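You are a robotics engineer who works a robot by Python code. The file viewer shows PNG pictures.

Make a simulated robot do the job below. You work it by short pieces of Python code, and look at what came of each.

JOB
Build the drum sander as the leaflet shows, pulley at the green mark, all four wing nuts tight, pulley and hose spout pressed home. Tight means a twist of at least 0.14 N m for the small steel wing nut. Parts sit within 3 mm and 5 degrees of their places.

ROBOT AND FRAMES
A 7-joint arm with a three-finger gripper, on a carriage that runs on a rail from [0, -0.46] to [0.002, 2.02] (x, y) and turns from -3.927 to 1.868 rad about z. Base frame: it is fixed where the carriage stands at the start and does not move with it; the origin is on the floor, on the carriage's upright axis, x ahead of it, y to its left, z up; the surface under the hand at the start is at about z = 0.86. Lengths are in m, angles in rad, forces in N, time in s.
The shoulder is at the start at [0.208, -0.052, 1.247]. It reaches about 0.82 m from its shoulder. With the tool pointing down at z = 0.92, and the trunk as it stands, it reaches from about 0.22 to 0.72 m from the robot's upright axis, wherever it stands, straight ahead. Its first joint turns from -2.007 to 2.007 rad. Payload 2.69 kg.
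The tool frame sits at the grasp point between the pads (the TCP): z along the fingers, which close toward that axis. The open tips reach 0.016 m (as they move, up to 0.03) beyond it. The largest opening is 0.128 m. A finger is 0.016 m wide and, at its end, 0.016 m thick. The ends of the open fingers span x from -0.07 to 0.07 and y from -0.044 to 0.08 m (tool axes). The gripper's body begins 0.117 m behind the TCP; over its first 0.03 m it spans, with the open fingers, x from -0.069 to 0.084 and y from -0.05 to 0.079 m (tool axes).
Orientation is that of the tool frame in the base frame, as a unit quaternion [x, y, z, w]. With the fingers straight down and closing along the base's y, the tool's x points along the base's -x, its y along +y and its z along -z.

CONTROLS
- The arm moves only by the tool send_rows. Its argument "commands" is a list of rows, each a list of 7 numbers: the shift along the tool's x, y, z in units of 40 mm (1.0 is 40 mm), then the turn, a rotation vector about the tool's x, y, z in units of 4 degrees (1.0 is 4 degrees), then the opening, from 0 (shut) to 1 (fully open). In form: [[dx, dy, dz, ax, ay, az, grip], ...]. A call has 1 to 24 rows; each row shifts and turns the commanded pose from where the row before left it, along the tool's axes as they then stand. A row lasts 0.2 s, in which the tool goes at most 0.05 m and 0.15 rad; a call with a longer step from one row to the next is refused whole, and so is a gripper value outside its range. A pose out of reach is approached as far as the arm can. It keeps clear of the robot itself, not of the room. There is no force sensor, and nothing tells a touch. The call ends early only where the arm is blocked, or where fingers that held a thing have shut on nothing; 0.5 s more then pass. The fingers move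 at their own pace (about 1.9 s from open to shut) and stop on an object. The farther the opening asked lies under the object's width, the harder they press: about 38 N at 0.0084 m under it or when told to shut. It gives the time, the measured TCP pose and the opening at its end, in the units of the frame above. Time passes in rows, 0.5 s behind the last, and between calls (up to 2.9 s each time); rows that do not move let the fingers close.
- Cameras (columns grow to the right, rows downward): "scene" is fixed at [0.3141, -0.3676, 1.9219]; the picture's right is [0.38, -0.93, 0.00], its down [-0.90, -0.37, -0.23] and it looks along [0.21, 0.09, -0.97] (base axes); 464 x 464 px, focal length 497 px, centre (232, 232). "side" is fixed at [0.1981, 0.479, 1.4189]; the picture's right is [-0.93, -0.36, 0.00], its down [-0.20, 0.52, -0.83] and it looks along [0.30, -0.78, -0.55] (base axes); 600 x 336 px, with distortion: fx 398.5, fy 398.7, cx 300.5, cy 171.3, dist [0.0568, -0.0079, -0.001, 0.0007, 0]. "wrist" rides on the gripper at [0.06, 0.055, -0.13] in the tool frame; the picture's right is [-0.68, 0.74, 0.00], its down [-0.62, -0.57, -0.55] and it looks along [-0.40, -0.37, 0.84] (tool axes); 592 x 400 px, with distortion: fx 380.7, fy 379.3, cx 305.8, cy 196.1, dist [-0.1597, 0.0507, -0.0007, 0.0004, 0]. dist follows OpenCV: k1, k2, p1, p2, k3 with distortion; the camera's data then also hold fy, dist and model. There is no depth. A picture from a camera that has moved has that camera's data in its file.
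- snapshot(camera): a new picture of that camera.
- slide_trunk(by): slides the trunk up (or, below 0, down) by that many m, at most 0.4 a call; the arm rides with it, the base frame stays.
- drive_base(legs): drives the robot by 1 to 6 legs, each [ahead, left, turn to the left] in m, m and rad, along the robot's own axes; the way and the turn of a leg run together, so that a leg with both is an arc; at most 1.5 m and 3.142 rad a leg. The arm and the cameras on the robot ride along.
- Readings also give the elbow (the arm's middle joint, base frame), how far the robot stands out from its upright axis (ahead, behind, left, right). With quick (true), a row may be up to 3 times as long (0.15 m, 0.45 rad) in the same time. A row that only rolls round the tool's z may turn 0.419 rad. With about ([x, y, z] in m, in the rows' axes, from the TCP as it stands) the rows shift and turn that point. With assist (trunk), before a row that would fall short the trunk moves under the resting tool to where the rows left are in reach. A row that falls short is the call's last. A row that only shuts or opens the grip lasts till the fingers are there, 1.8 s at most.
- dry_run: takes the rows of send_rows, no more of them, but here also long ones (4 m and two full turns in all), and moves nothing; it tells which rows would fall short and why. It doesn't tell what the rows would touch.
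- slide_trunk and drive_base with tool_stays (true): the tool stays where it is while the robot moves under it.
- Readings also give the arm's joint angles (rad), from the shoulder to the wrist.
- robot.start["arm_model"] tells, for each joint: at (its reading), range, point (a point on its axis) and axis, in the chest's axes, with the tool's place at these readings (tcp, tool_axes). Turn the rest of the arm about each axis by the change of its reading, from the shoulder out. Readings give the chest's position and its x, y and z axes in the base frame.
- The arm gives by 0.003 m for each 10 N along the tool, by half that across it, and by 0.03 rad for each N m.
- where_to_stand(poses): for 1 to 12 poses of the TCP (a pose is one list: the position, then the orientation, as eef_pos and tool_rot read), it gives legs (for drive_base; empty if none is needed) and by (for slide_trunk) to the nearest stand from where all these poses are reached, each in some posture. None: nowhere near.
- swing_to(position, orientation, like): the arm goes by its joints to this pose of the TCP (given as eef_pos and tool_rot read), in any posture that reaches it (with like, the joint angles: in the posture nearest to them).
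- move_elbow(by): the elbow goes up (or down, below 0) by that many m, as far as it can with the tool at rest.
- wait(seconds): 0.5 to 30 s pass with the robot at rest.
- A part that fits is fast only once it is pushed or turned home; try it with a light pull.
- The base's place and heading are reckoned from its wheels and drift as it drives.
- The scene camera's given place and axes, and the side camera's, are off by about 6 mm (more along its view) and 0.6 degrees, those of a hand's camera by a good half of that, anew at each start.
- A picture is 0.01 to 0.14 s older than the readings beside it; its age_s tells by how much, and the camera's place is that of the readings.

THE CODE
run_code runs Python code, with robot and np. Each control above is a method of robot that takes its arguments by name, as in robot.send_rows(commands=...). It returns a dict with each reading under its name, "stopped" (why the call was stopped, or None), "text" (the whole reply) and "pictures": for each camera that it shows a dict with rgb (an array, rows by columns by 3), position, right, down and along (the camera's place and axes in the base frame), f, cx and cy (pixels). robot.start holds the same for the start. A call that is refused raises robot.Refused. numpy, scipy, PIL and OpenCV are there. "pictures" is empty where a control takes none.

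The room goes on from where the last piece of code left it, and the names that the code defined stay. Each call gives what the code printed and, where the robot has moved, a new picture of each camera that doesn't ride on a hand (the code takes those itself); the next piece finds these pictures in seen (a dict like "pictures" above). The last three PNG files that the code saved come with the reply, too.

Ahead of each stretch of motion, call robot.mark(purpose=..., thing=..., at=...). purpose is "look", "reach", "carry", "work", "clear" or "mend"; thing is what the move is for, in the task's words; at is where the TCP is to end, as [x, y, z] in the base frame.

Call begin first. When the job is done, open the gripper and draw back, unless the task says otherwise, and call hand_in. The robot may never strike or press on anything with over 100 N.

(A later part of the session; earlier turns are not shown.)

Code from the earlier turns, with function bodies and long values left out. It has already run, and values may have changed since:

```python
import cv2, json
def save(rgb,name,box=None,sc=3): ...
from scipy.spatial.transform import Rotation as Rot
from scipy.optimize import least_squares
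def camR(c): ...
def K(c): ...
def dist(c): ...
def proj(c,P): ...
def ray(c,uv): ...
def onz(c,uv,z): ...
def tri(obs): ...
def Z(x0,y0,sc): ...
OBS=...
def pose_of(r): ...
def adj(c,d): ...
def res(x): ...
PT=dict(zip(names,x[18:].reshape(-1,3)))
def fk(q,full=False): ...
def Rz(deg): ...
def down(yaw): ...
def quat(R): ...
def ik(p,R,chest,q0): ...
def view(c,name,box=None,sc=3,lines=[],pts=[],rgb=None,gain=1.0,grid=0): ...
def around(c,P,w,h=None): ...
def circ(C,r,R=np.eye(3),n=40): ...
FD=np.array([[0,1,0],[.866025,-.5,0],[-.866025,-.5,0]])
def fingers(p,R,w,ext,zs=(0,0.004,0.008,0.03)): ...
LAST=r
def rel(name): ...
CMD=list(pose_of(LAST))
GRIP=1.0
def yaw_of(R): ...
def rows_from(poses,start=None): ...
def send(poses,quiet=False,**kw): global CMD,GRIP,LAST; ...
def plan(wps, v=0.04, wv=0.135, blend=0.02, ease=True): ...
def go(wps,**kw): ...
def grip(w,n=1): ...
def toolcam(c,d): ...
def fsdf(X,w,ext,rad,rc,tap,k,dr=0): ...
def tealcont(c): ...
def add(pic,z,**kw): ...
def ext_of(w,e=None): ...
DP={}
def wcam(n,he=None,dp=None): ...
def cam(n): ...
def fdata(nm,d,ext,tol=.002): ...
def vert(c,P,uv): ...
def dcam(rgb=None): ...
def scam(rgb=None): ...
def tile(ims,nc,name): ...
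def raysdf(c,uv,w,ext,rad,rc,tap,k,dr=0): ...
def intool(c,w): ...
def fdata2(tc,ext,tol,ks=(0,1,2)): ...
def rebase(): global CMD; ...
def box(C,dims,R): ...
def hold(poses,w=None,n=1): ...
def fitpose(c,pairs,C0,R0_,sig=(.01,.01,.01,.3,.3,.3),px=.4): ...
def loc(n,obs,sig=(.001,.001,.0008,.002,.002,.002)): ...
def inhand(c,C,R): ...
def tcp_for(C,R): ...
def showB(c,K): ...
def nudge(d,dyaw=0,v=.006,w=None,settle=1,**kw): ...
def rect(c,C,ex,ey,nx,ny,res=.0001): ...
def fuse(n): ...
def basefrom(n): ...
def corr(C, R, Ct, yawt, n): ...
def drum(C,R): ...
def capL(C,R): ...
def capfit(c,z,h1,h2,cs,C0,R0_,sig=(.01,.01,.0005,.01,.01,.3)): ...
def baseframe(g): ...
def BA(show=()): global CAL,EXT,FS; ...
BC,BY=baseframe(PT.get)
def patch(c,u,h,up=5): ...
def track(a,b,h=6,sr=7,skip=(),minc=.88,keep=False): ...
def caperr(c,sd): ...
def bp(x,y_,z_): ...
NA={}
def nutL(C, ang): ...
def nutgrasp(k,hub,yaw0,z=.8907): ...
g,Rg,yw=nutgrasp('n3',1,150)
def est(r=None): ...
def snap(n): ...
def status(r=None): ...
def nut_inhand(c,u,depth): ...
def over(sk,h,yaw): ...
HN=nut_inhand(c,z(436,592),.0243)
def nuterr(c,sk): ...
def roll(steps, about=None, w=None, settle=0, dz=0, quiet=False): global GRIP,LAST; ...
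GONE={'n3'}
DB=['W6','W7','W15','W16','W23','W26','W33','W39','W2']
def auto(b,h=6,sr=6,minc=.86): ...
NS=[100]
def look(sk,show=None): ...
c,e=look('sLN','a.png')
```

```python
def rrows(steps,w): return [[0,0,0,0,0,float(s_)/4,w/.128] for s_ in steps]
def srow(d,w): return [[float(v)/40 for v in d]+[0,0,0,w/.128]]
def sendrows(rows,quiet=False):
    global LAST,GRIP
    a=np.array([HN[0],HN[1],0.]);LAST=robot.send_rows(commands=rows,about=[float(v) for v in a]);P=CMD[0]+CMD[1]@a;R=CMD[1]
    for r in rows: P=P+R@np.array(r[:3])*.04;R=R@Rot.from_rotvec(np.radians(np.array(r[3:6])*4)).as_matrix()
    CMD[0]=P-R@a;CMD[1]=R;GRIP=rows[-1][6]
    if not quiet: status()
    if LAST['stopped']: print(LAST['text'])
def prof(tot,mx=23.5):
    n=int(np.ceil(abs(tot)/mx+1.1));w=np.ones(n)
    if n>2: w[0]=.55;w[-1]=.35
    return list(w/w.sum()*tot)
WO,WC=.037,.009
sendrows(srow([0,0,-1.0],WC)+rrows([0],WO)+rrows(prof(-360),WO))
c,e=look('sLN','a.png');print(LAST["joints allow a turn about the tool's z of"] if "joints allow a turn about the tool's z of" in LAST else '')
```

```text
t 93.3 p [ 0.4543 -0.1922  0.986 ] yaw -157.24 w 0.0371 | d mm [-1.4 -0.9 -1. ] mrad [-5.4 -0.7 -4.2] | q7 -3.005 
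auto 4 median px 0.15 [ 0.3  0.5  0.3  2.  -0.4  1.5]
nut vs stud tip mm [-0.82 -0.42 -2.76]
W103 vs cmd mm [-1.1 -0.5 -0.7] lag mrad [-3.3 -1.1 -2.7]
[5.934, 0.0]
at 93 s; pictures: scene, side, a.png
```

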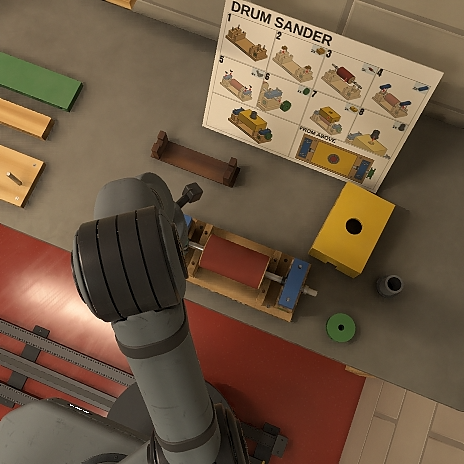

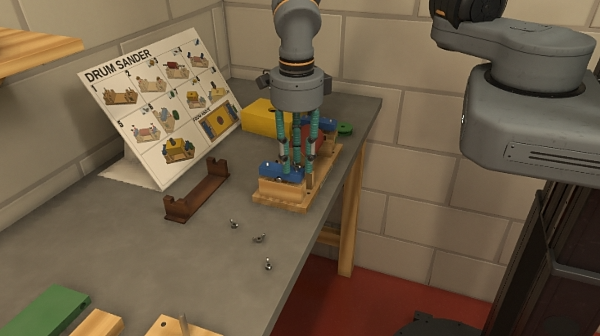

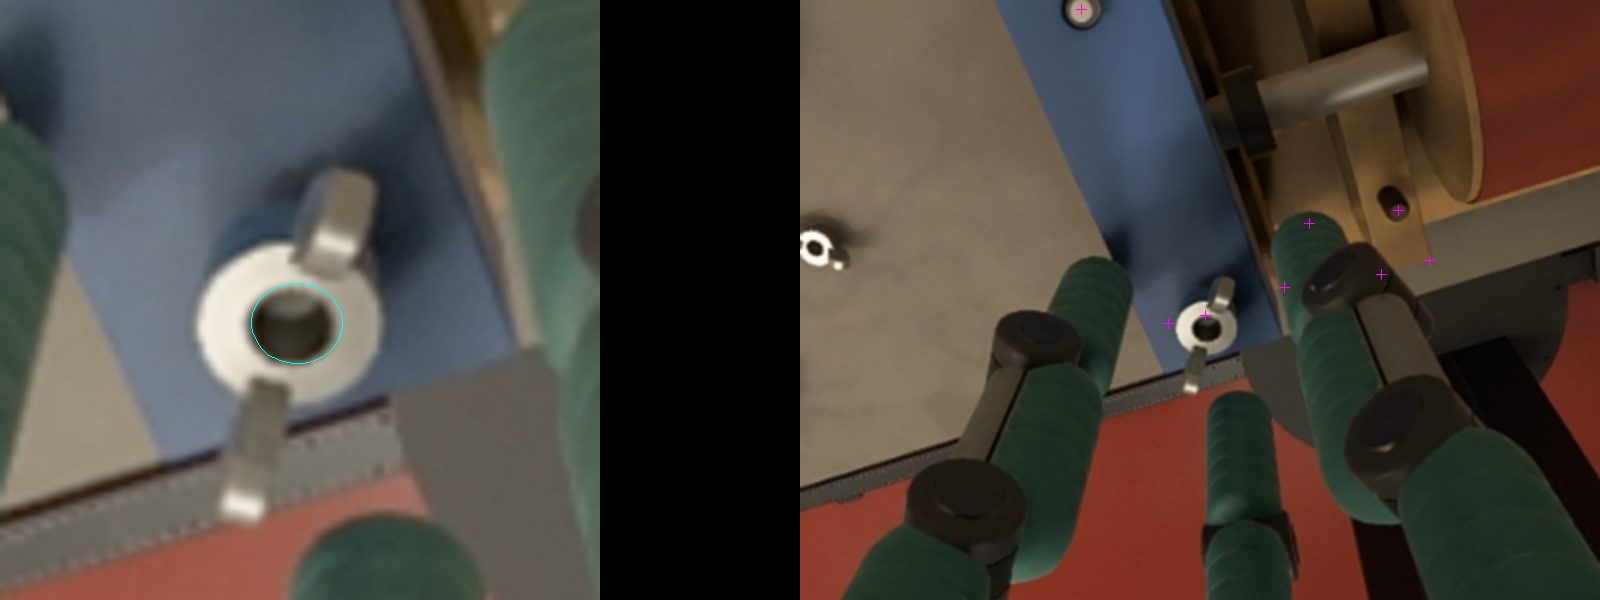

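```python
HN=np.array([.0010,-.0006,.0243])
sendrows(rrows([0],WC)+rrows(prof(330),WC)+rrows([0],WC));c,e=look('sLN','a.png')
def regrip(back=300,dz=0.,dxy=(0,0)):
    # open, move the tool's axis so that the next finger takes the hub, wind back, close
    global HN
    old=HN.copy();HN=Rz({300:120,240:240,180:0,120:120,60:240,360:0}[back])@HN
    d=(old-HN)*1e3+CMD[1].T@[dxy[0],dxy[1],0]+[0,0,dz]
    return rrows([0],WO)+srow(d,WO)+rrows(prof(-back),WO)+rrows([0],WC)
if LAST['gripper_width']<.017 and not LAST['stopped']:
    sendrows(regrip(300,1.2));c,e=look('sLN','b.png')
    if .0135<LAST['gripper_width']<.017:
        sendrows(rrows(prof(300),WC)+rrows([0],WC));c,e=look('sLN','c.png')
```

```text
t 97.8 p [ 0.4555 -0.1918  0.9858] yaw -126.95 w 0.0154 | d mm [-0.7 -0.3 -1.2] mrad [ 6.3 -3.1  0.9] | q7 2.728 
auto 3 median px 0.16 [-0.1  0.2  0.   1.1  0.4  3. ]
nut vs stud tip mm [-0.24  0.   -3.29]
W104 vs cmd mm [-0.8 -0.1 -1.2] lag mrad [ 7.4 -2.7  3.9]
t 103.1 p [ 0.4565 -0.1897  0.9865] yaw 173.28 w 0.0158 | d mm [ 0.  -0.5  0.7] mrad [ 1.6 -2.   4.9] | q7 -2.501 
auto 9 median px 0.08 [ 0.3  0.6 -0.   0.5  0.4  2.6]
nut vs stud tip mm [ 0.88  0.03 -2.59]
W105 vs cmd mm [0.3 0.1 0.7] lag mrad [ 2.  -1.5  7.5]
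t 106.3 p [ 0.455  -0.189   0.9864] yaw -127.25 w 0.0157 | d mm [-0.4  0.7  0.6] mrad [ 4.8 -4.1 -4.3] | q7 2.747 
auto 3 median px 0.14 [ 0.1  0.  -0.6 -0.   0.3  9. ]
nut vs stud tip mm [ 0.26  0.74 -3.3 ]
W106 vs cmd mm [-0.3  0.7 -0. ] lag mrad [ 4.8 -3.8  4.6]
at 106 s; pictures: scene, side, a.png, b.png, c.png
```

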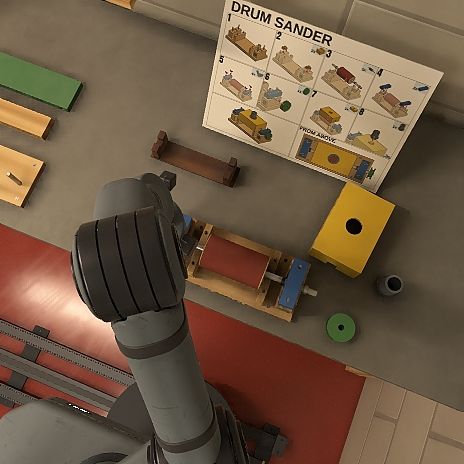

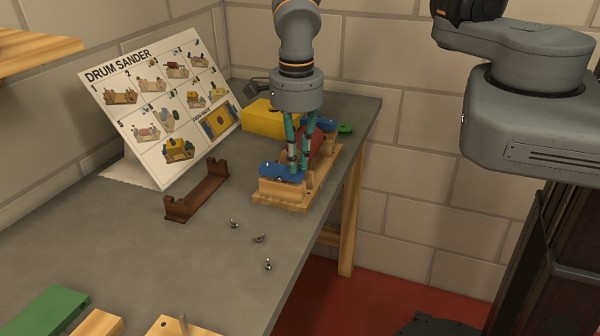

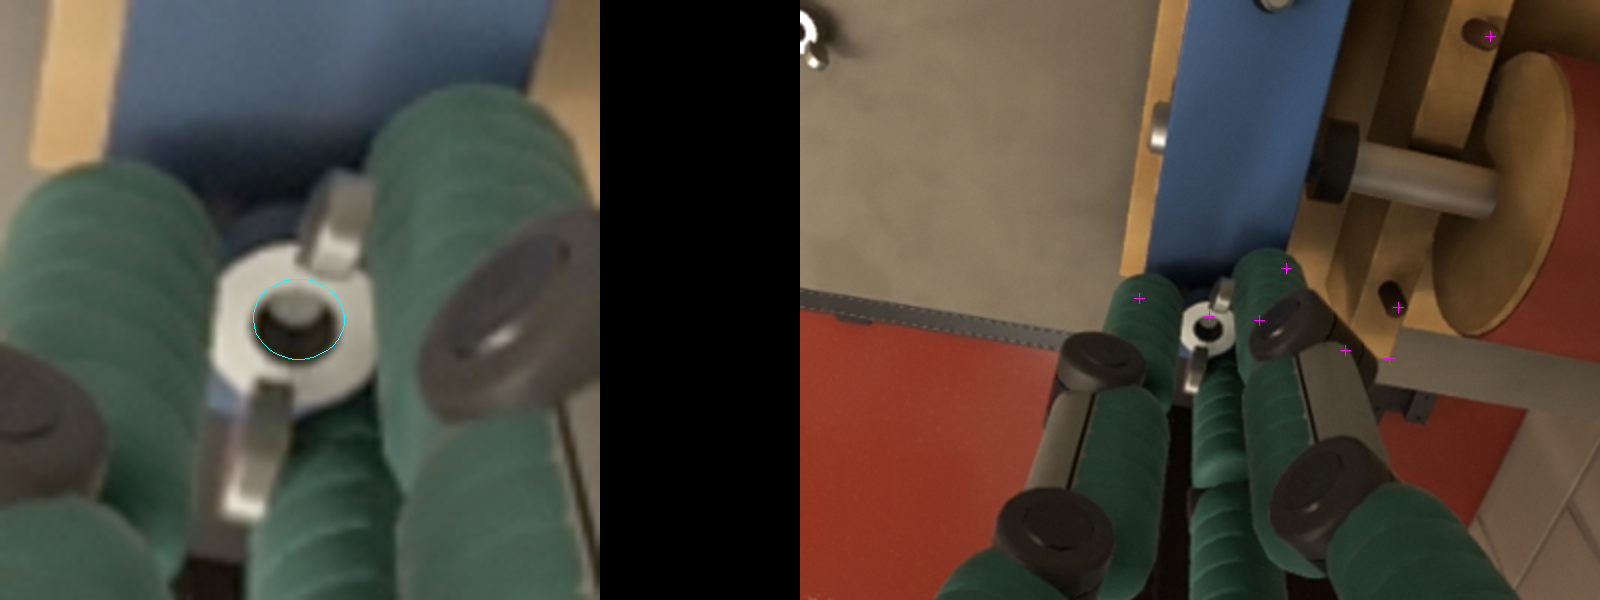

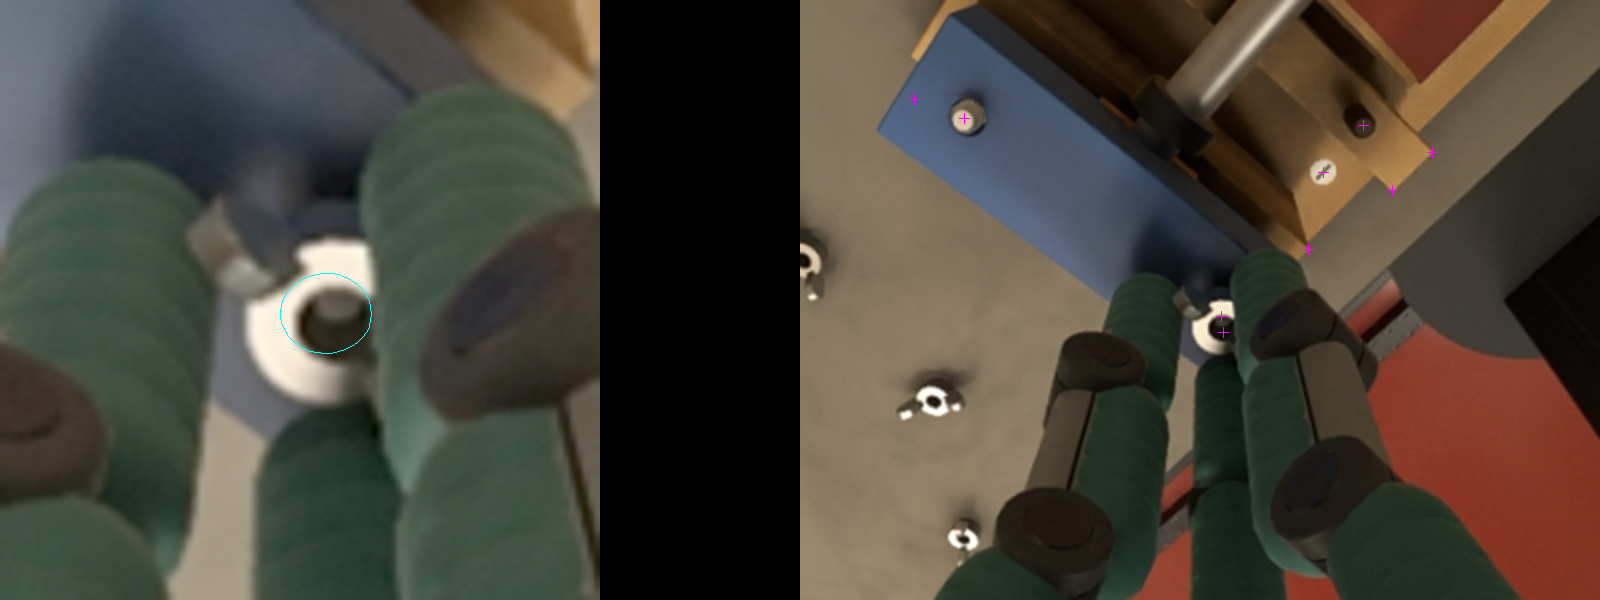

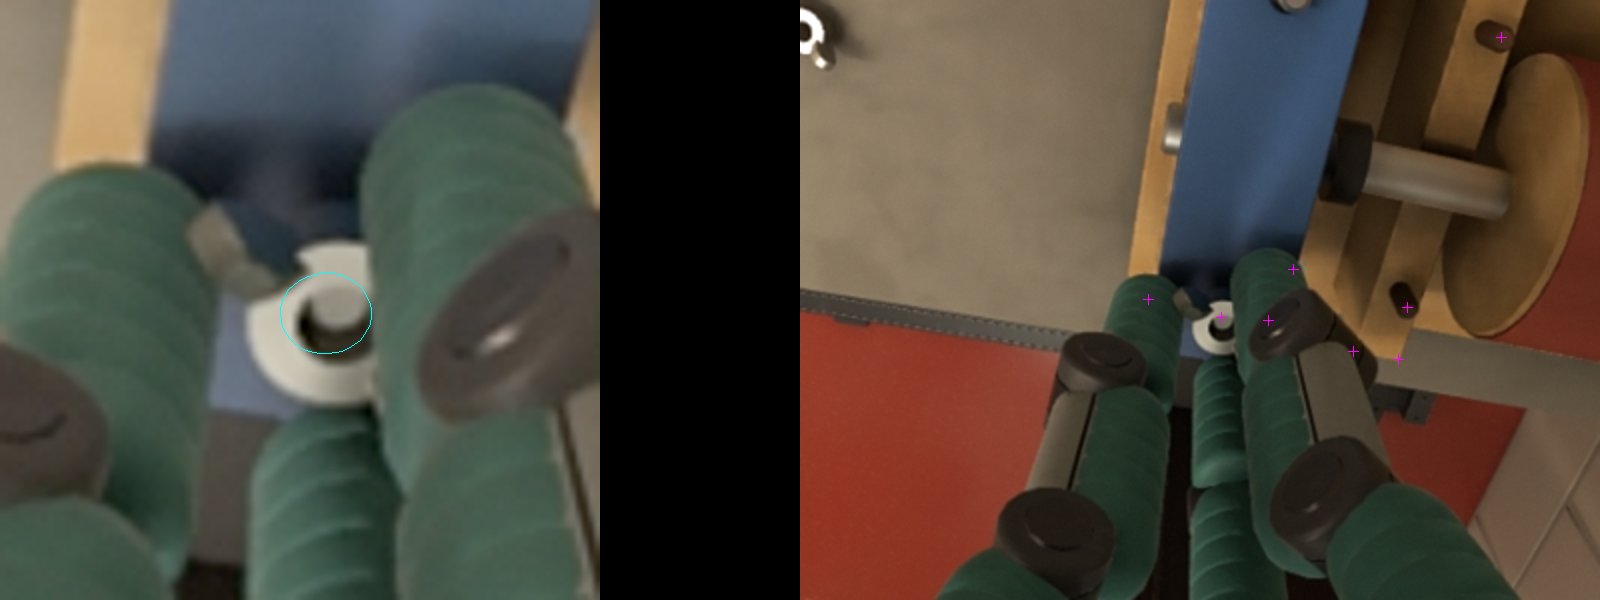

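```python
sendrows(regrip(300,.8),quiet=True)
if .0135<LAST['gripper_width']<.017: sendrows(rrows(prof(300),WC)+rrows([0],WC))
c,e=look('sLN');view(c,'a.png',(280,135,335,190),16,gain=1.4)
ims=[]
for n in ['W30','W39','W101','W105']:
    for P in [bp(.048,.125+.0157,.9523),bp(.048,.125-.0143,.9523),bp(-.048,.125-.0143,.9523)]:
        cc=cam(n);b_=around(cc,P,10);ims.append(view(cc,None,b_,14,capL(bp(0,.1257,.9523),Rz(BY))[1:2],gain=1.5))
tile(ims,3,'b.png')
```

```text
t 115.5 p [ 0.4573 -0.1916  0.985 ] yaw -127.21 w 0.0144 | d mm [-0.1 -1.7 -0. ] mrad [-1.1 -0.7 -3.6] | q7 2.745 
auto 1 median px 0.19 [-2.3  0.1  0.1  0.4  0.9  2.7]
nut vs stud tip mm [-1.92 -1.76 -3.97]
W107 vs cmd mm [-2.4 -1.6  0.1] lag mrad [-0.8  0.1 -0.9]
a.png Z(280,135,16)
at 115 s; pictures: scene, side, a.png, b.png
```

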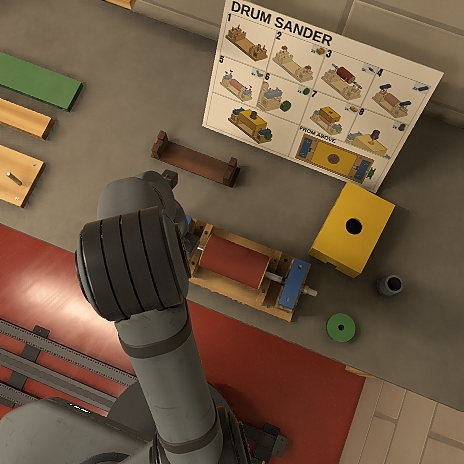

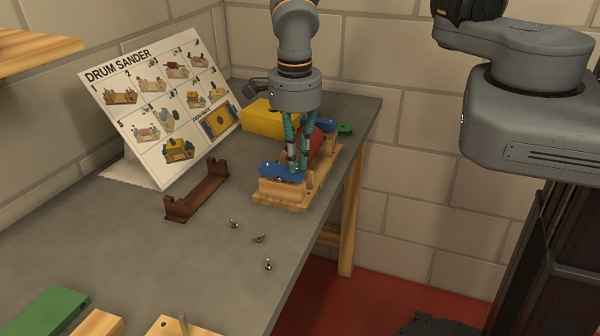

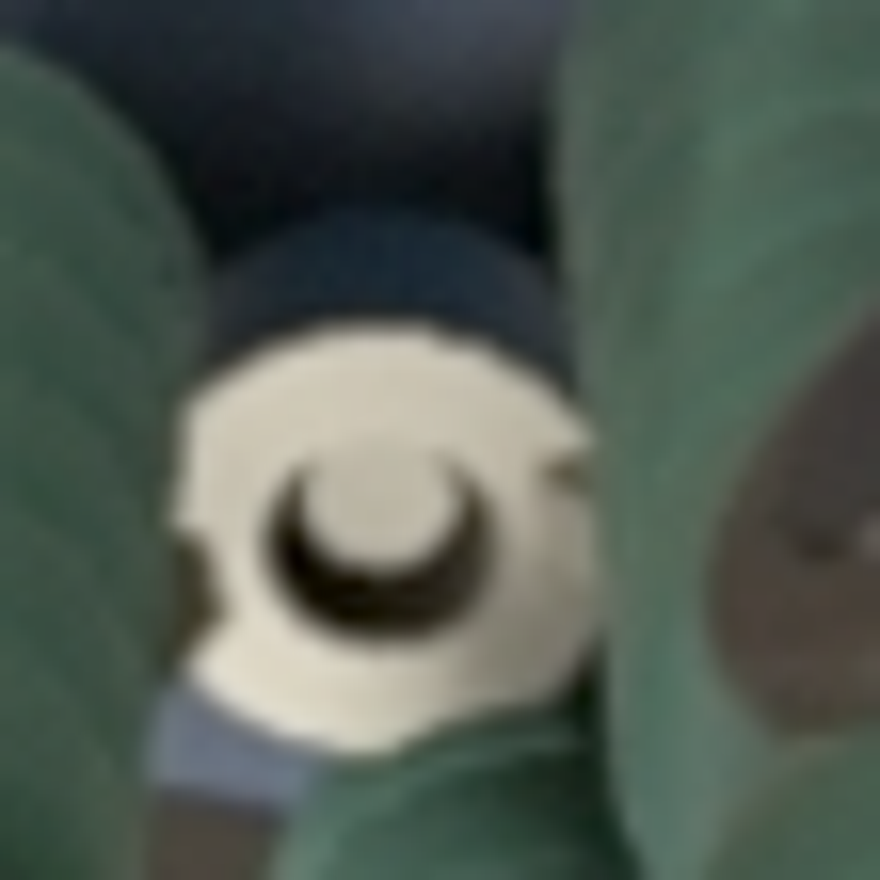

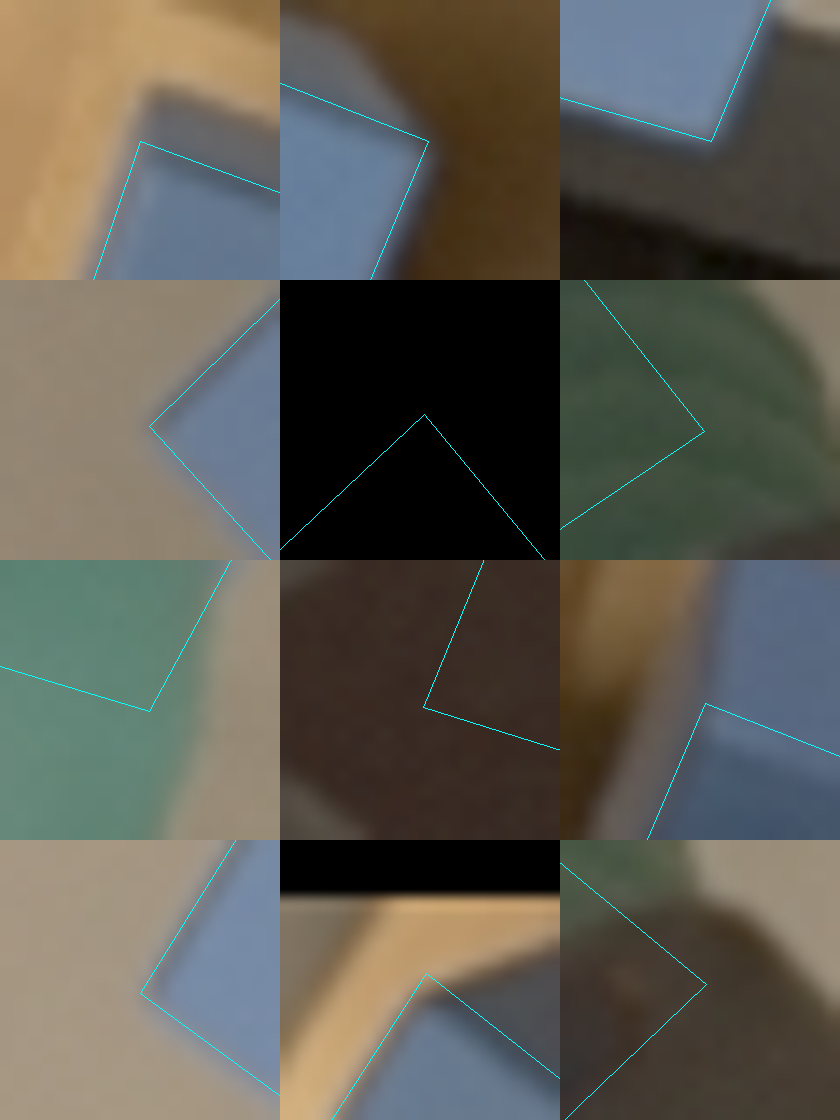

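```python
def sense():
    p,R=est();lag=Rot.from_matrix(R@CMD[1].T).as_rotvec()[2]*1e3;return lag,LAST['gripper_width']*1e3,(p-CMD[0])*1e3
def steps(n,deg,w0):
    for i in range(n):
        sendrows(rrows([deg],WC),quiet=True);lag,w,d=sense();print('yaw %.0f lag %.1f w %.1f'%(yaw_of(CMD[1]),lag,w),d.round(1))
        if lag>13 or abs(w-w0)>.5 or LAST['stopped']: return True
        w0=w
    return False
sendrows(regrip(300,.8,(-.5,0)));c0,e=look('sLN')
if .0135<LAST['gripper_width']<.017:
    sendrows(rrows(prof(220),WC));lag,w0,d=sense()
    if lag<13: print(steps(4,20,w0))
c,e=look('sLN');tile([view(k,None,(270,130,340,205),10,gain=1.4) for k in (c0,c)],2,'a.png')
```

```text
t 120.4 p [ 0.4543 -0.1909  0.9832] yaw 173.23 w 0.015 | d mm [-0.4 -0.1 -1. ] mrad [ 1.4 -1.   4. ] | q7 -2.498 
auto 8 median px 0.10 [ 0.  -0.1  0.3  0.8  1.1  1.5]
nut vs stud tip mm [-0.39 -0.16 -5.6 ]
W108 vs cmd mm [-0.4 -0.1 -0.7] lag mrad [2.2 0.  5.5]
t 123.1 p [ 0.457  -0.1933  0.9821] yaw -46.32 w 0.0169 | d mm [ 0.1 -2.6 -2.1] mrad [-4.   7.  11.8] | q7 1.318 
yaw -67 lag 12.9 w 16.2 [-2.1 -1.4 -1.5]
True
auto 10 median px 0.23 [-0.1 -0.7  0.1  0.8  0.7  5.4]
nut vs stud tip mm [-2.18 -2.15 -6.37]
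W109 vs cmd mm [-2.2 -2.1 -1.5] lag mrad [ 1.7 -1.6 18.4]
at 124 s; pictures: scene, side, a.png
```

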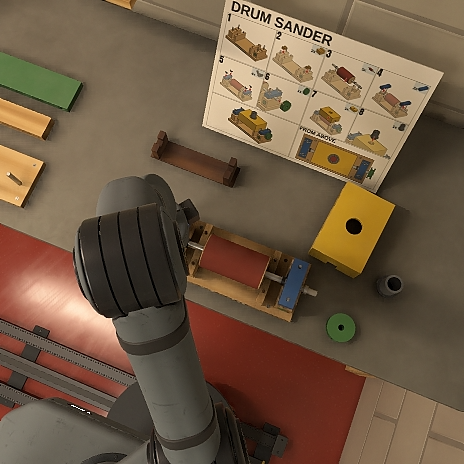

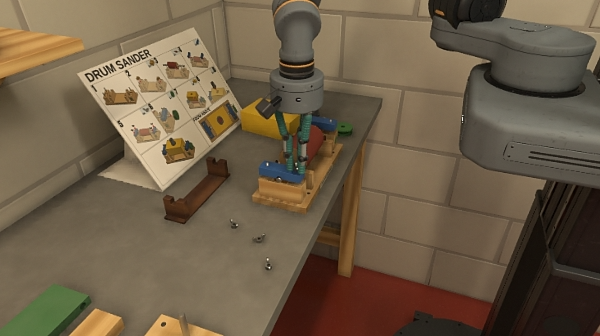

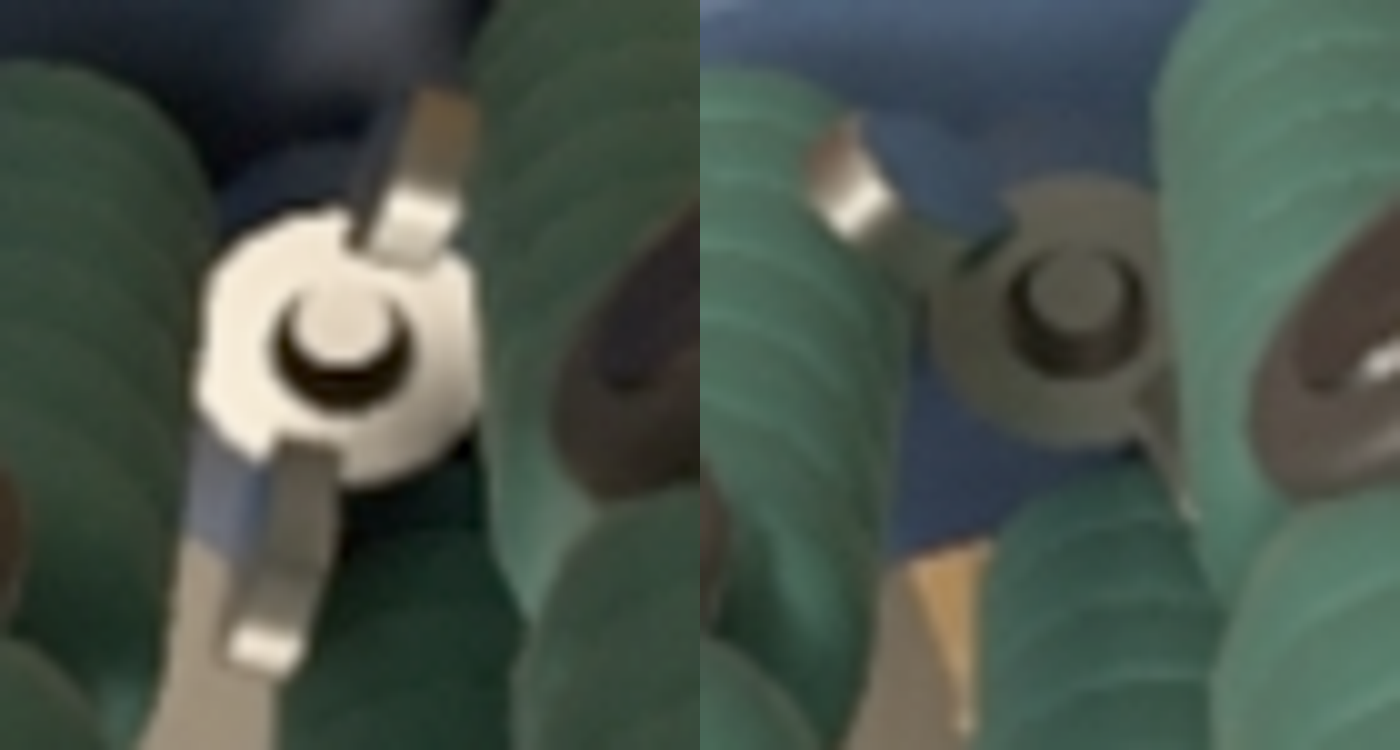

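```python
def fetch(k,name,hub,yaw0,prev,ycur):
    global g,Rg,yw
    robot.mark(purpose='clear',thing=prev,at=list(CMD[0]+[0,0,.04]))
    sendrows(rrows([0],WO),quiet=True)
    g,Rg,yw=nutgrasp(k,hub,yaw0);robot.mark(purpose='reach',thing=name,at=list(g));p_=CMD[0].copy()
    f=lambda t:down(ycur+(yw-ycur)*t);zt=1.03 if p_[1]<-.3 else 1.02
    mid=np.array([(p_[0]+g[0])/2,-.13,zt])
    send(hold(plan([(p_+[0,0,.035],f(.05),None),(np.r_[(p_[:2]+mid[:2])/2,zt],f(.35),None),(mid,f(.65),.026),(g+[0,-.005,.06],f(.95),.026),(g+[0,0,.02],Rg,.026)],blend=.02,wv=.145)))
    NS[0]+=1;n='W%d'%NS[0];c=snap(n);print(n);view(c,'a.png',(260,100,360,200),8,nutL(PT[k],NA[k]),gain=1.4);return n
n=fetch('n2','second wing nut',1,110,'first wing nut',-67)
d=dcam(robot.snapshot(camera='side')['pictures']['side']['rgb']);view(d,'b.png',(250,150,320,200),12)
```

```text
t 130.0 p [ 0.4816 -0.0538  0.9094] yaw 110.28 w 0.0261 | d mm [-2.2 -0.3 -1.3] mrad [-3.5  0.4 -0.5] | q7 -1.236 
W110
a.png Z(260,100,8)
b.png Z(250,150,12)
at 130 s; pictures: scene, side, a.png, b.png
```

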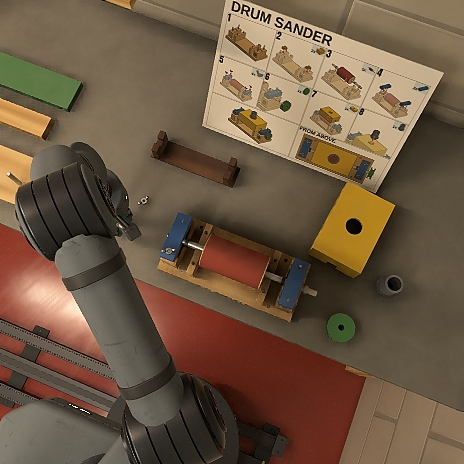

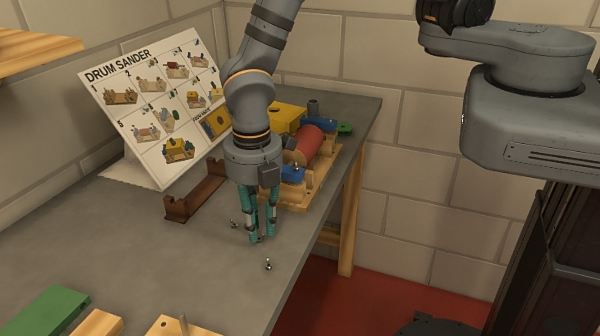

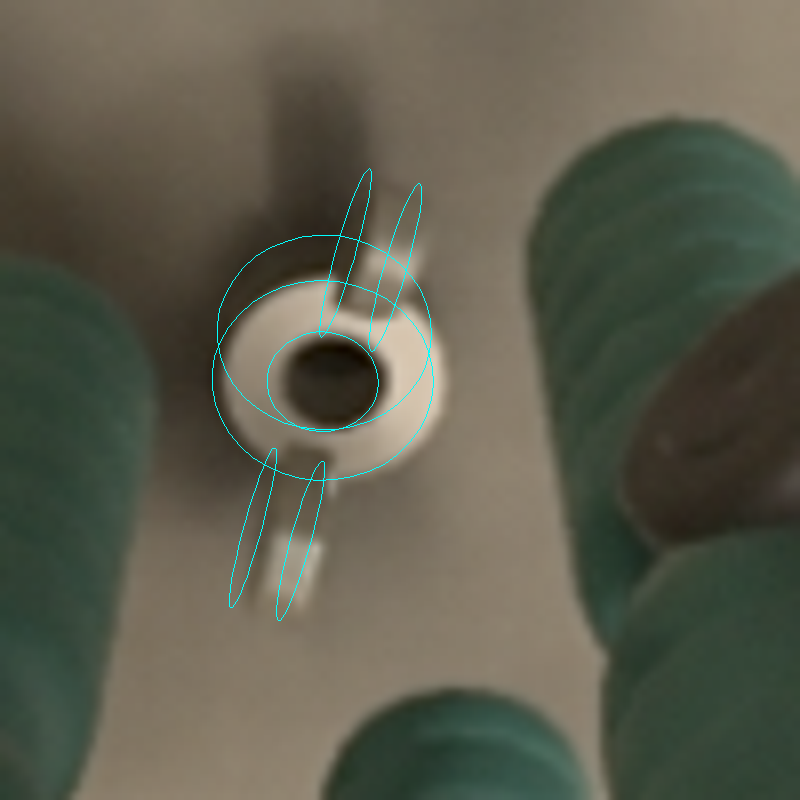

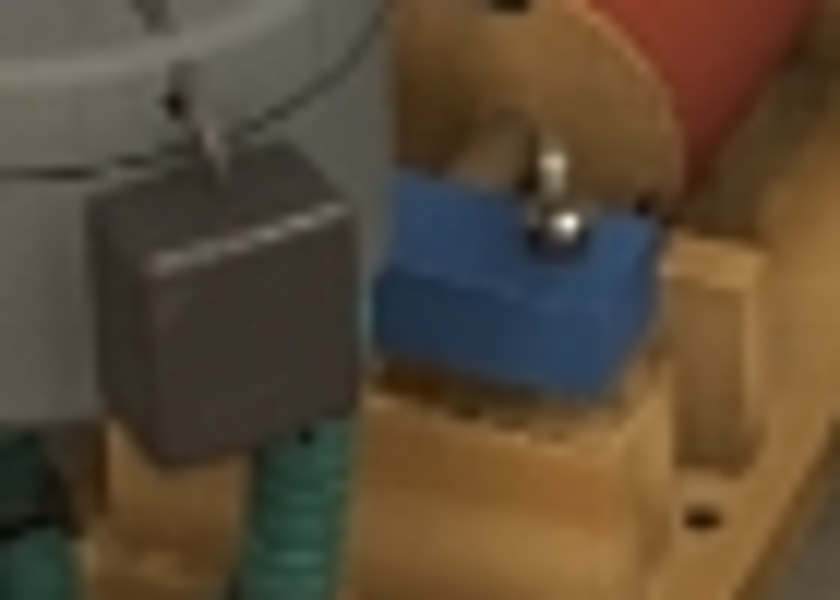

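```python
def pickcarry(n,k,u,sk,name,yend):
    global HN
    loc(n,[(PT[k],u)],sig=(.001,.001,.0003,.002,.002,.002));basefrom(n)
    send(hold(hold(plan([(g+[0,0,.012],Rg,None),(g,Rg,None)],v=.01,blend=.004)),WC,2));GONE.add(k)
    if not .0135<LAST['gripper_width']<.017: view(snap('bad'),'a.png',(250,90,370,210),8);return
    HN=np.array([.0008,-.0008,.5*(est()[0][2]+g[2])-.8670]);pt,Rt=over(sk,.020,yend);p_=CMD[0].copy();f=lambda t:down(yw+(yend-yw)*t)
    robot.mark(purpose='carry',thing=name,at=list(pt-[0,0,.021]))
    if sk[1]=='L': W=[(p_+[0,0,.04],f(.05),None),([(p_[0]+pt[0])/2,-.13,1.012],f(.6),None),(pt+[0,0.005,.008],Rt,None),(pt,Rt,None)]
    else: W=[(p_+[0,0,.04],f(.05),None),([(p_[0]+pt[0])/2,-.13,1.025],f(.4),None),(pt+[0,0.015,.016],Rt,None),(pt,Rt,None)]
    send(hold(plan(W,v=.035,blend=.02)))
    NS[0]+=1;n='W%d'%NS[0];snap(n);c=auto(n);print(n,HN);nuterr(c,sk)
    view(c,'a.png',(260,100,360,200),8,[circ(c['p']+c['R']@HN,.0033)],gain=1.5,pts=[np.r_[PT[sk][:2],.9582]]);view(c,'b.png',(60,0,560,330),2.5,pts=[PT[k] for k in PT if k[0] in 'stpw']);return n
n=pickcarry(n,'n2',Z(260,100,8)(335,384),'sLF','second wing nut',178)
```

```text
loc W110 [ 0.61 -0.37 -0.   -0.06 -0.1  -0.  ] res [-0.1 -0. ]
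t 132.0 p [ 0.4843 -0.0529  0.8919] yaw 110.06 w 0.0152 | d mm [0.6 0.5 1.2] mrad [-4.3  2.4 -4.3] | q7 -1.229 
t 134.8 p [ 0.5247 -0.19    1.0101] yaw 177.87 w 0.0152 | d mm [1.8 1.2 1. ] mrad [ 0.6 -1.3 -2.3] | q7 -2.768 
auto 5 median px 0.20 [-0.3 -0.7 -0.3 -0.4  0.7  2.3]
W111 [ 0.0008 -0.0008  0.0243]
nut vs stud tip mm [ 1.51  0.5  20.72]
a.png Z(260,100,8)
b.png Z(60,0,2.5)
at 135 s; pictures: scene, side, a.png, b.png
```

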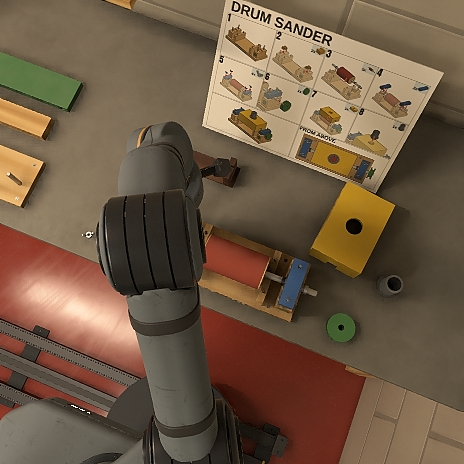

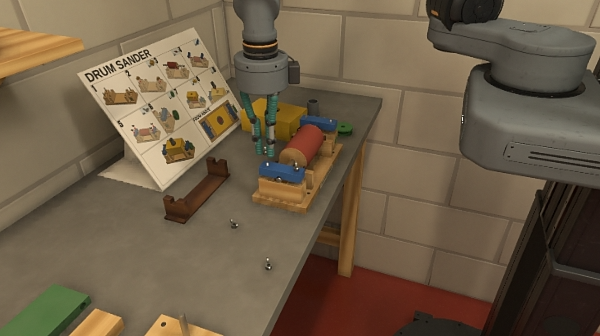

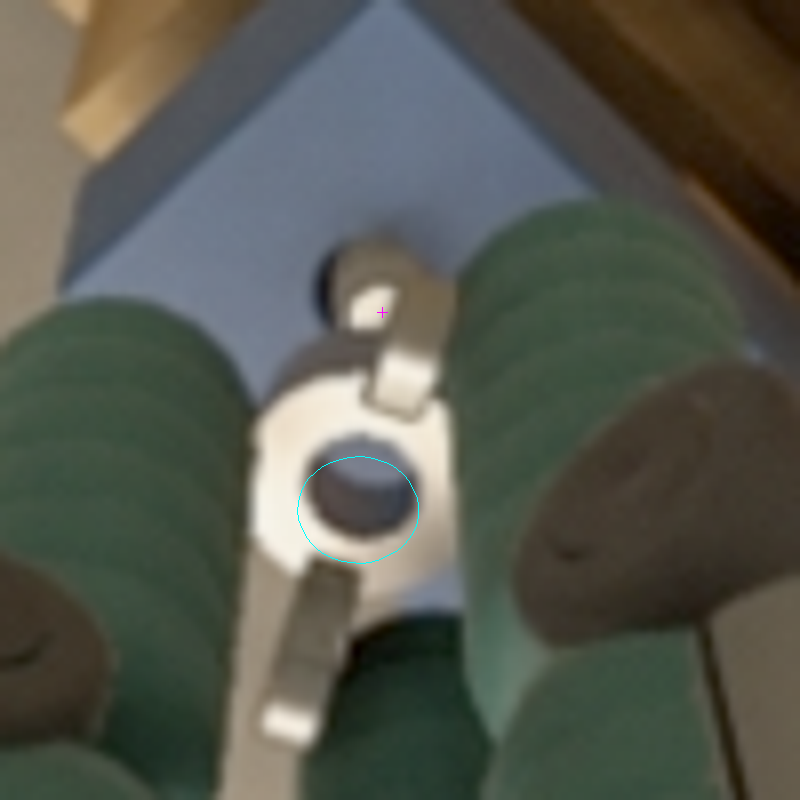

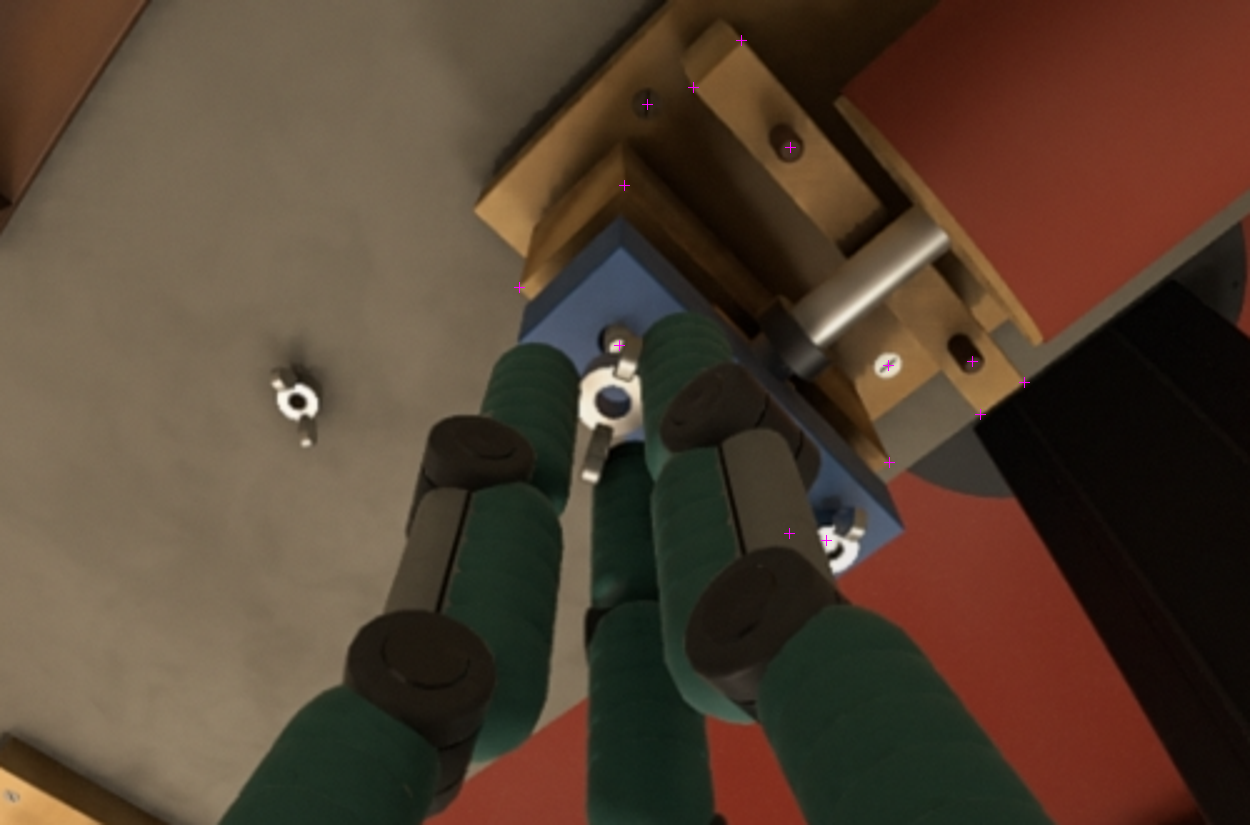

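```python
def seton(n,sk,u,ustud=None,depth=None):
    global HN
    c=cam(n);HN=nut_inhand(c,u,depth or HN[2]);print(HN)
    if ustud is not None: DP[n][:2]+=.7*(PT[sk]-onz(c,ustud,.9582))[:2];c=cam(n)
    GONE.add(sk)
    for k in OBS:
        if k in PT and k[0] in 'spwtb' and k not in GONE and k[:2]!='b1' and k in VIS: OBS[k][n]=proj(c,PT[k])[0]
    e=nuterr(c,sk);basefrom(n);nudge([-e[0],-e[1],1.5-e[2]],v=.01)
    NS[0]+=1;m='W%d'%NS[0];snap(m);c=track(n,m);e=nuterr(c,sk);basefrom(m)
    if np.hypot(e[0],e[1])>.8:
        nudge([-e[0]*.8,-e[1]*.8,.8-e[2]]);NS[0]+=1;m='W%d'%NS[0];snap(m);c=track(n,m);e=nuterr(c,sk);basefrom(m)
    nudge([-e[0]*.7,-e[1]*.7,-2.5-e[2]],v=.004)
    NS[0]+=1;m='W%d'%NS[0];snap(m);c=track(n,m);e=nuterr(c,sk);print((c['p']-CMD[0])*1e3);DB.append(n);return c,e
GONE.add('sLN');VIS=['scLF','scLN','pLF','pLN','wL_RF','wL_LF','wL_RN','wL_LN','tL_LF','bLF']
c0,e=seton(n,'sLF',Z(260,100,8)(363,486),Z(260,100,8)(383,316),.0247)
if np.hypot(e[0],e[1])<.9 and e[2]<.3:
    robot.mark(purpose='work',thing='second wing nut',at=list(CMD[0]-[0,0,.003]))
    sendrows(rrows(prof(320),WC)+rrows([0],WC))
c,e=look('sLF');tile([view(k,None,(270,130,340,205),10,gain=1.4) for k in (c0,c)],2,'a.png')
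```

```text
[0.0016 0.0003 0.0247]
nut vs stud tip mm [ 2.39 -0.69 20.34]
t 135.9 p [ 0.5225 -0.1895  0.9913] yaw 177.81 w 0.0152 | d mm [0.4 0.5 0.3] mrad [ 0.2 -0.8 -3.2] | q7 -2.744 
tracked 10
loc W112 [-0.59 -0.57  0.21 -0.85  0.04  0.15] res [-0.1  0.1 -0.1  0.   0.  -0.   0.  -0.1 -8.6  6.4  0.1 -0.1  0.   0.1 -0.   0.1  5.4 -4.   0.1 -0.2]
nut vs stud tip mm [-0.21 -0.07  2.03]
t 136.8 p [ 0.5223 -0.1894  0.9896] yaw 177.82 w 0.0152 | d mm [0.2 0.6 2.6] mrad [ 1.4 -5.1 -3.1] | q7 -2.738 
tracked 10
loc W113 [-0.25 -0.28  0.19 -0.25 -0.58  0.16] res [-0.   0.  -0.2 -0.  -0.1  0.   0.  -0.2 -7.1  5.2  0.2  0.1 -0.   0.2  0.   0.   6.1 -4.4  0.  -0.1]
nut vs stud tip mm [0.02 0.39 0.28]
[-0.0406  0.3687  2.7752]
t 140.2 p [ 0.5219 -0.1908  0.9889] yaw -142.00 w 0.0152 | d mm [-0.4  0.3  1.9] mrad [ 2.1 -5.1 -0. ] | q7 2.824 
auto 6 median px 0.12 [-0.4 -0.2  0.3  0.7  1.6 12. ]
nut vs stud tip mm [-0.73  0.18 -0.27]
W114 vs cmd mm [-0.7  0.1  2.2] lag mrad [ 2.8 -3.5 12. ]
at 140 s; pictures: scene, side, a.png
```

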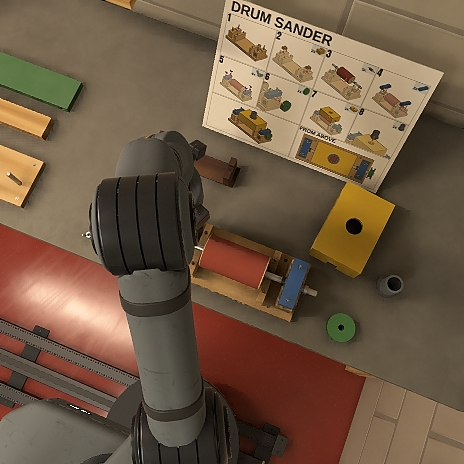

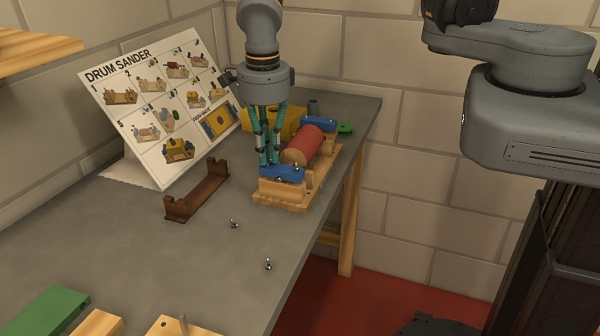

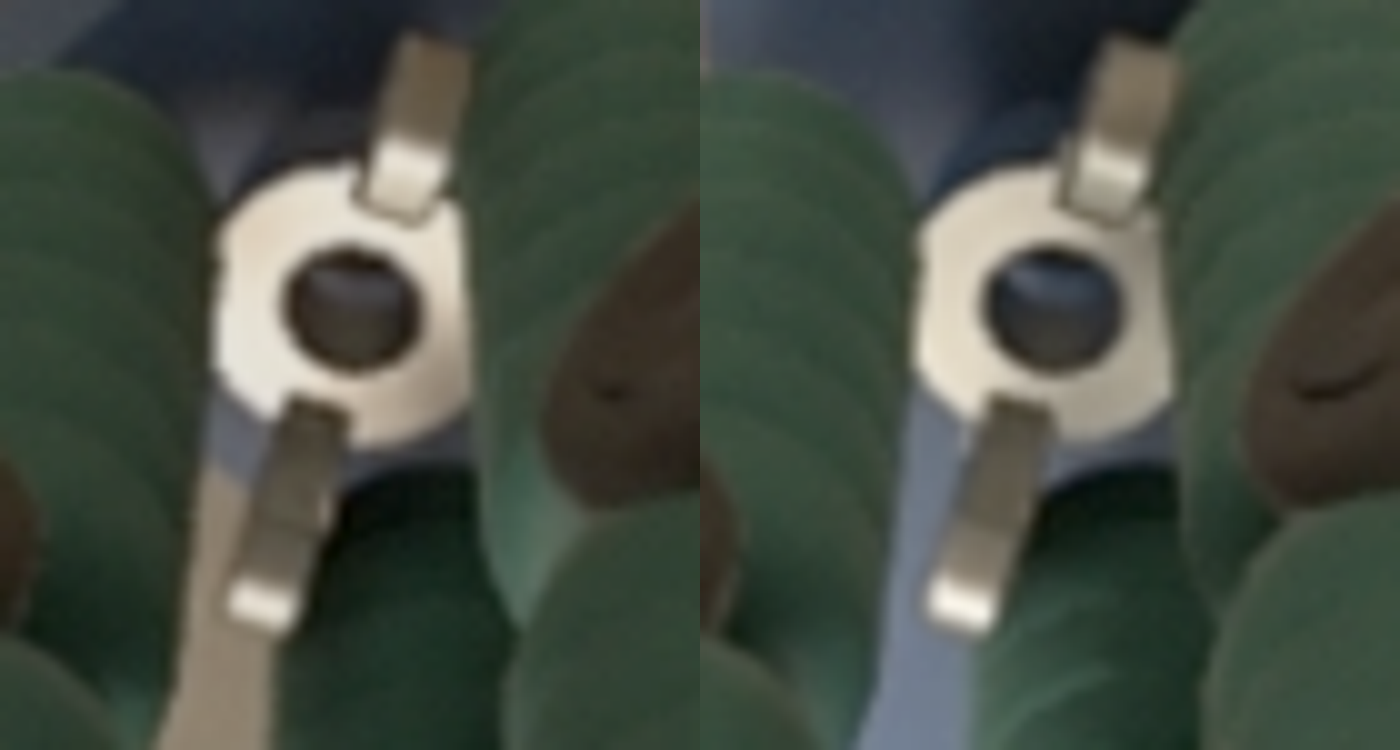

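```python
sendrows(srow([0,0,-2],WC)+srow([0,0,-2],WC));c,e=look('sLF')
tile([view(cam(k),None,(290,148,320,178),16,gain=1.6) for k in ('W102','W114',c['name'])],3,'a.png')
```

```text
t 140.9 p [ 0.5219 -0.1908  0.9894] yaw -142.04 w 0.0152 | d mm [-0.4  0.3 -1.6] mrad [-1.2 -2.1 -0.8] | q7 2.826 
auto 6 median px 0.21 [-0.1 -0.2  0.1 -0.1  0.3  2.3]
nut vs stud tip mm [-0.48  0.13  0.09]
W115 vs cmd mm [-0.4  0.2 -1.4] lag mrad [-1.3 -1.7  1.6]
at 141 s; pictures: scene, side, a.png
```

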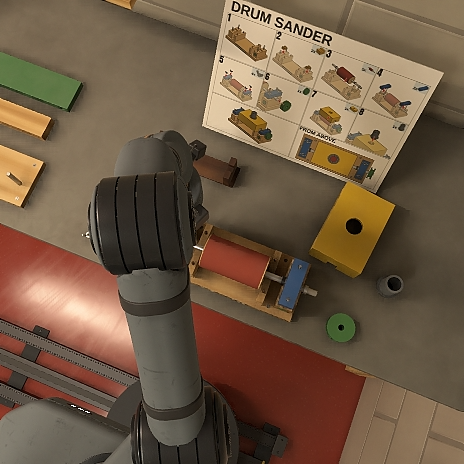

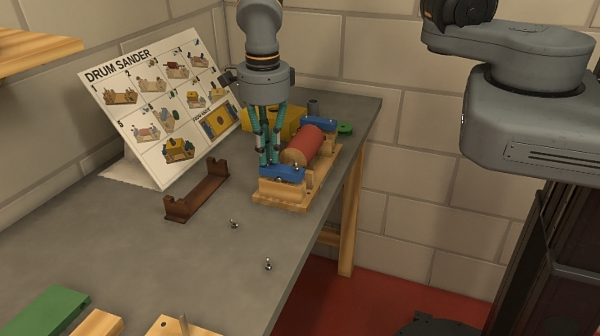

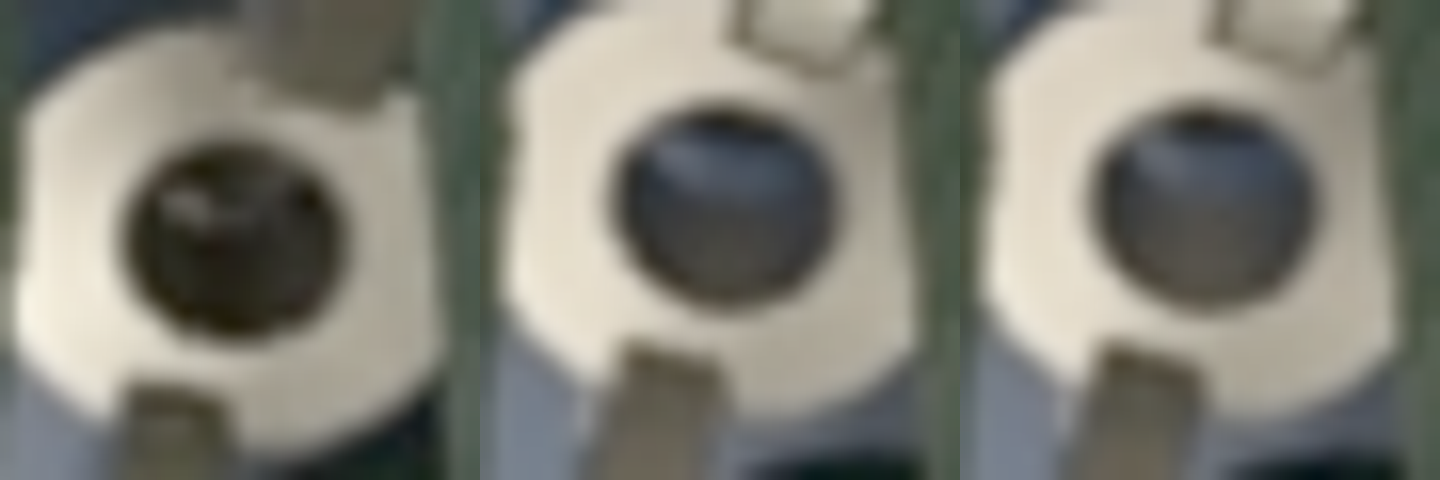

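```python
HUB=1
def regrip(sk,eng,back=300):
    global HN,HUB
    HUB=(HUB+{300:-1,240:1,180:0,120:-1,60:1}[back])%3;HN=FD[HUB]*.00115+[0,0,.0243]
    tgt=np.r_[PT[sk][:2],.9890-eng*1e-3];d=CMD[1].T@(tgt-CMD[0]-CMD[1]@[HN[0],HN[1],0])*1e3
    return rrows([0],WO)+srow(d,WO)+rrows(prof(-back),WO)+rrows([0],WC)
def stroke(sk,eng,deg=300,back=300):
    sendrows(regrip(sk,eng,back),quiet=True);w0=LAST['gripper_width'];print('grip',w0)
    if not .0135<w0<.017 or LAST['stopped']: return False
    sendrows(rrows(prof(deg),WC));return abs(LAST['gripper_width']-w0)<.0006 and not LAST['stopped']
ims=[]
for eng in (1.2,2.0,2.85):
    ok=stroke('sLF',eng);c,e=look('sLF');ims.append(view(c,None,(287,145,327,185),12,gain=1.5))
    if not ok: break
tile(ims,3,'a.png')
```

```text
grip 0.0157
t 149.1 p [ 0.5217 -0.1897  0.985 ] yaw -142.19 w 0.0157 | d mm [-1.3 -0.3 -2.8] mrad [-6.5 -3.6 -3.4] | q7 2.85 
auto 6 median px 0.15 [ 0.5 -0.1  0.7  1.8  0.5 12.8]
nut vs stud tip mm [-0.74 -0.55 -3.45]
W116 vs cmd mm [-0.8 -0.4 -2.2] lag mrad [-4.7 -3.1  9.4]
grip 0.0151
t 158.0 p [ 0.5255 -0.1897  0.9854] yaw -141.81 w 0.0151 | d mm [ 0.6  0.5 -1.6] mrad [0.1 3.4 3.3] | q7 2.812 
auto 6 median px 0.25 [ 0.1 -0.4  0.1 -0.4  0.3  2.7]
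nut vs stud tip mm [ 0.56  0.07 -3.66]
W117 vs cmd mm [ 0.7  0.1 -1.6] lag mrad [-0.3  3.7  6. ]
grip 0.0151
t 166.4 p [ 0.5219 -0.1913  0.9845] yaw -142.20 w 0.0151 | d mm [-1.4  0.1 -1.7] mrad [ 4.7  3.1 -3.5] | q7 2.812 
auto 6 median px 0.29 [ 0.4 -0.3  0.  -0.9 -0.6 14.9]
nut vs stud tip mm [-1.1  -0.14 -4.62]
W118 vs cmd mm [-1.  -0.2 -1.7] lag mrad [ 3.8  2.6 11.4]
at 166 s; pictures: scene, side, a.png
```

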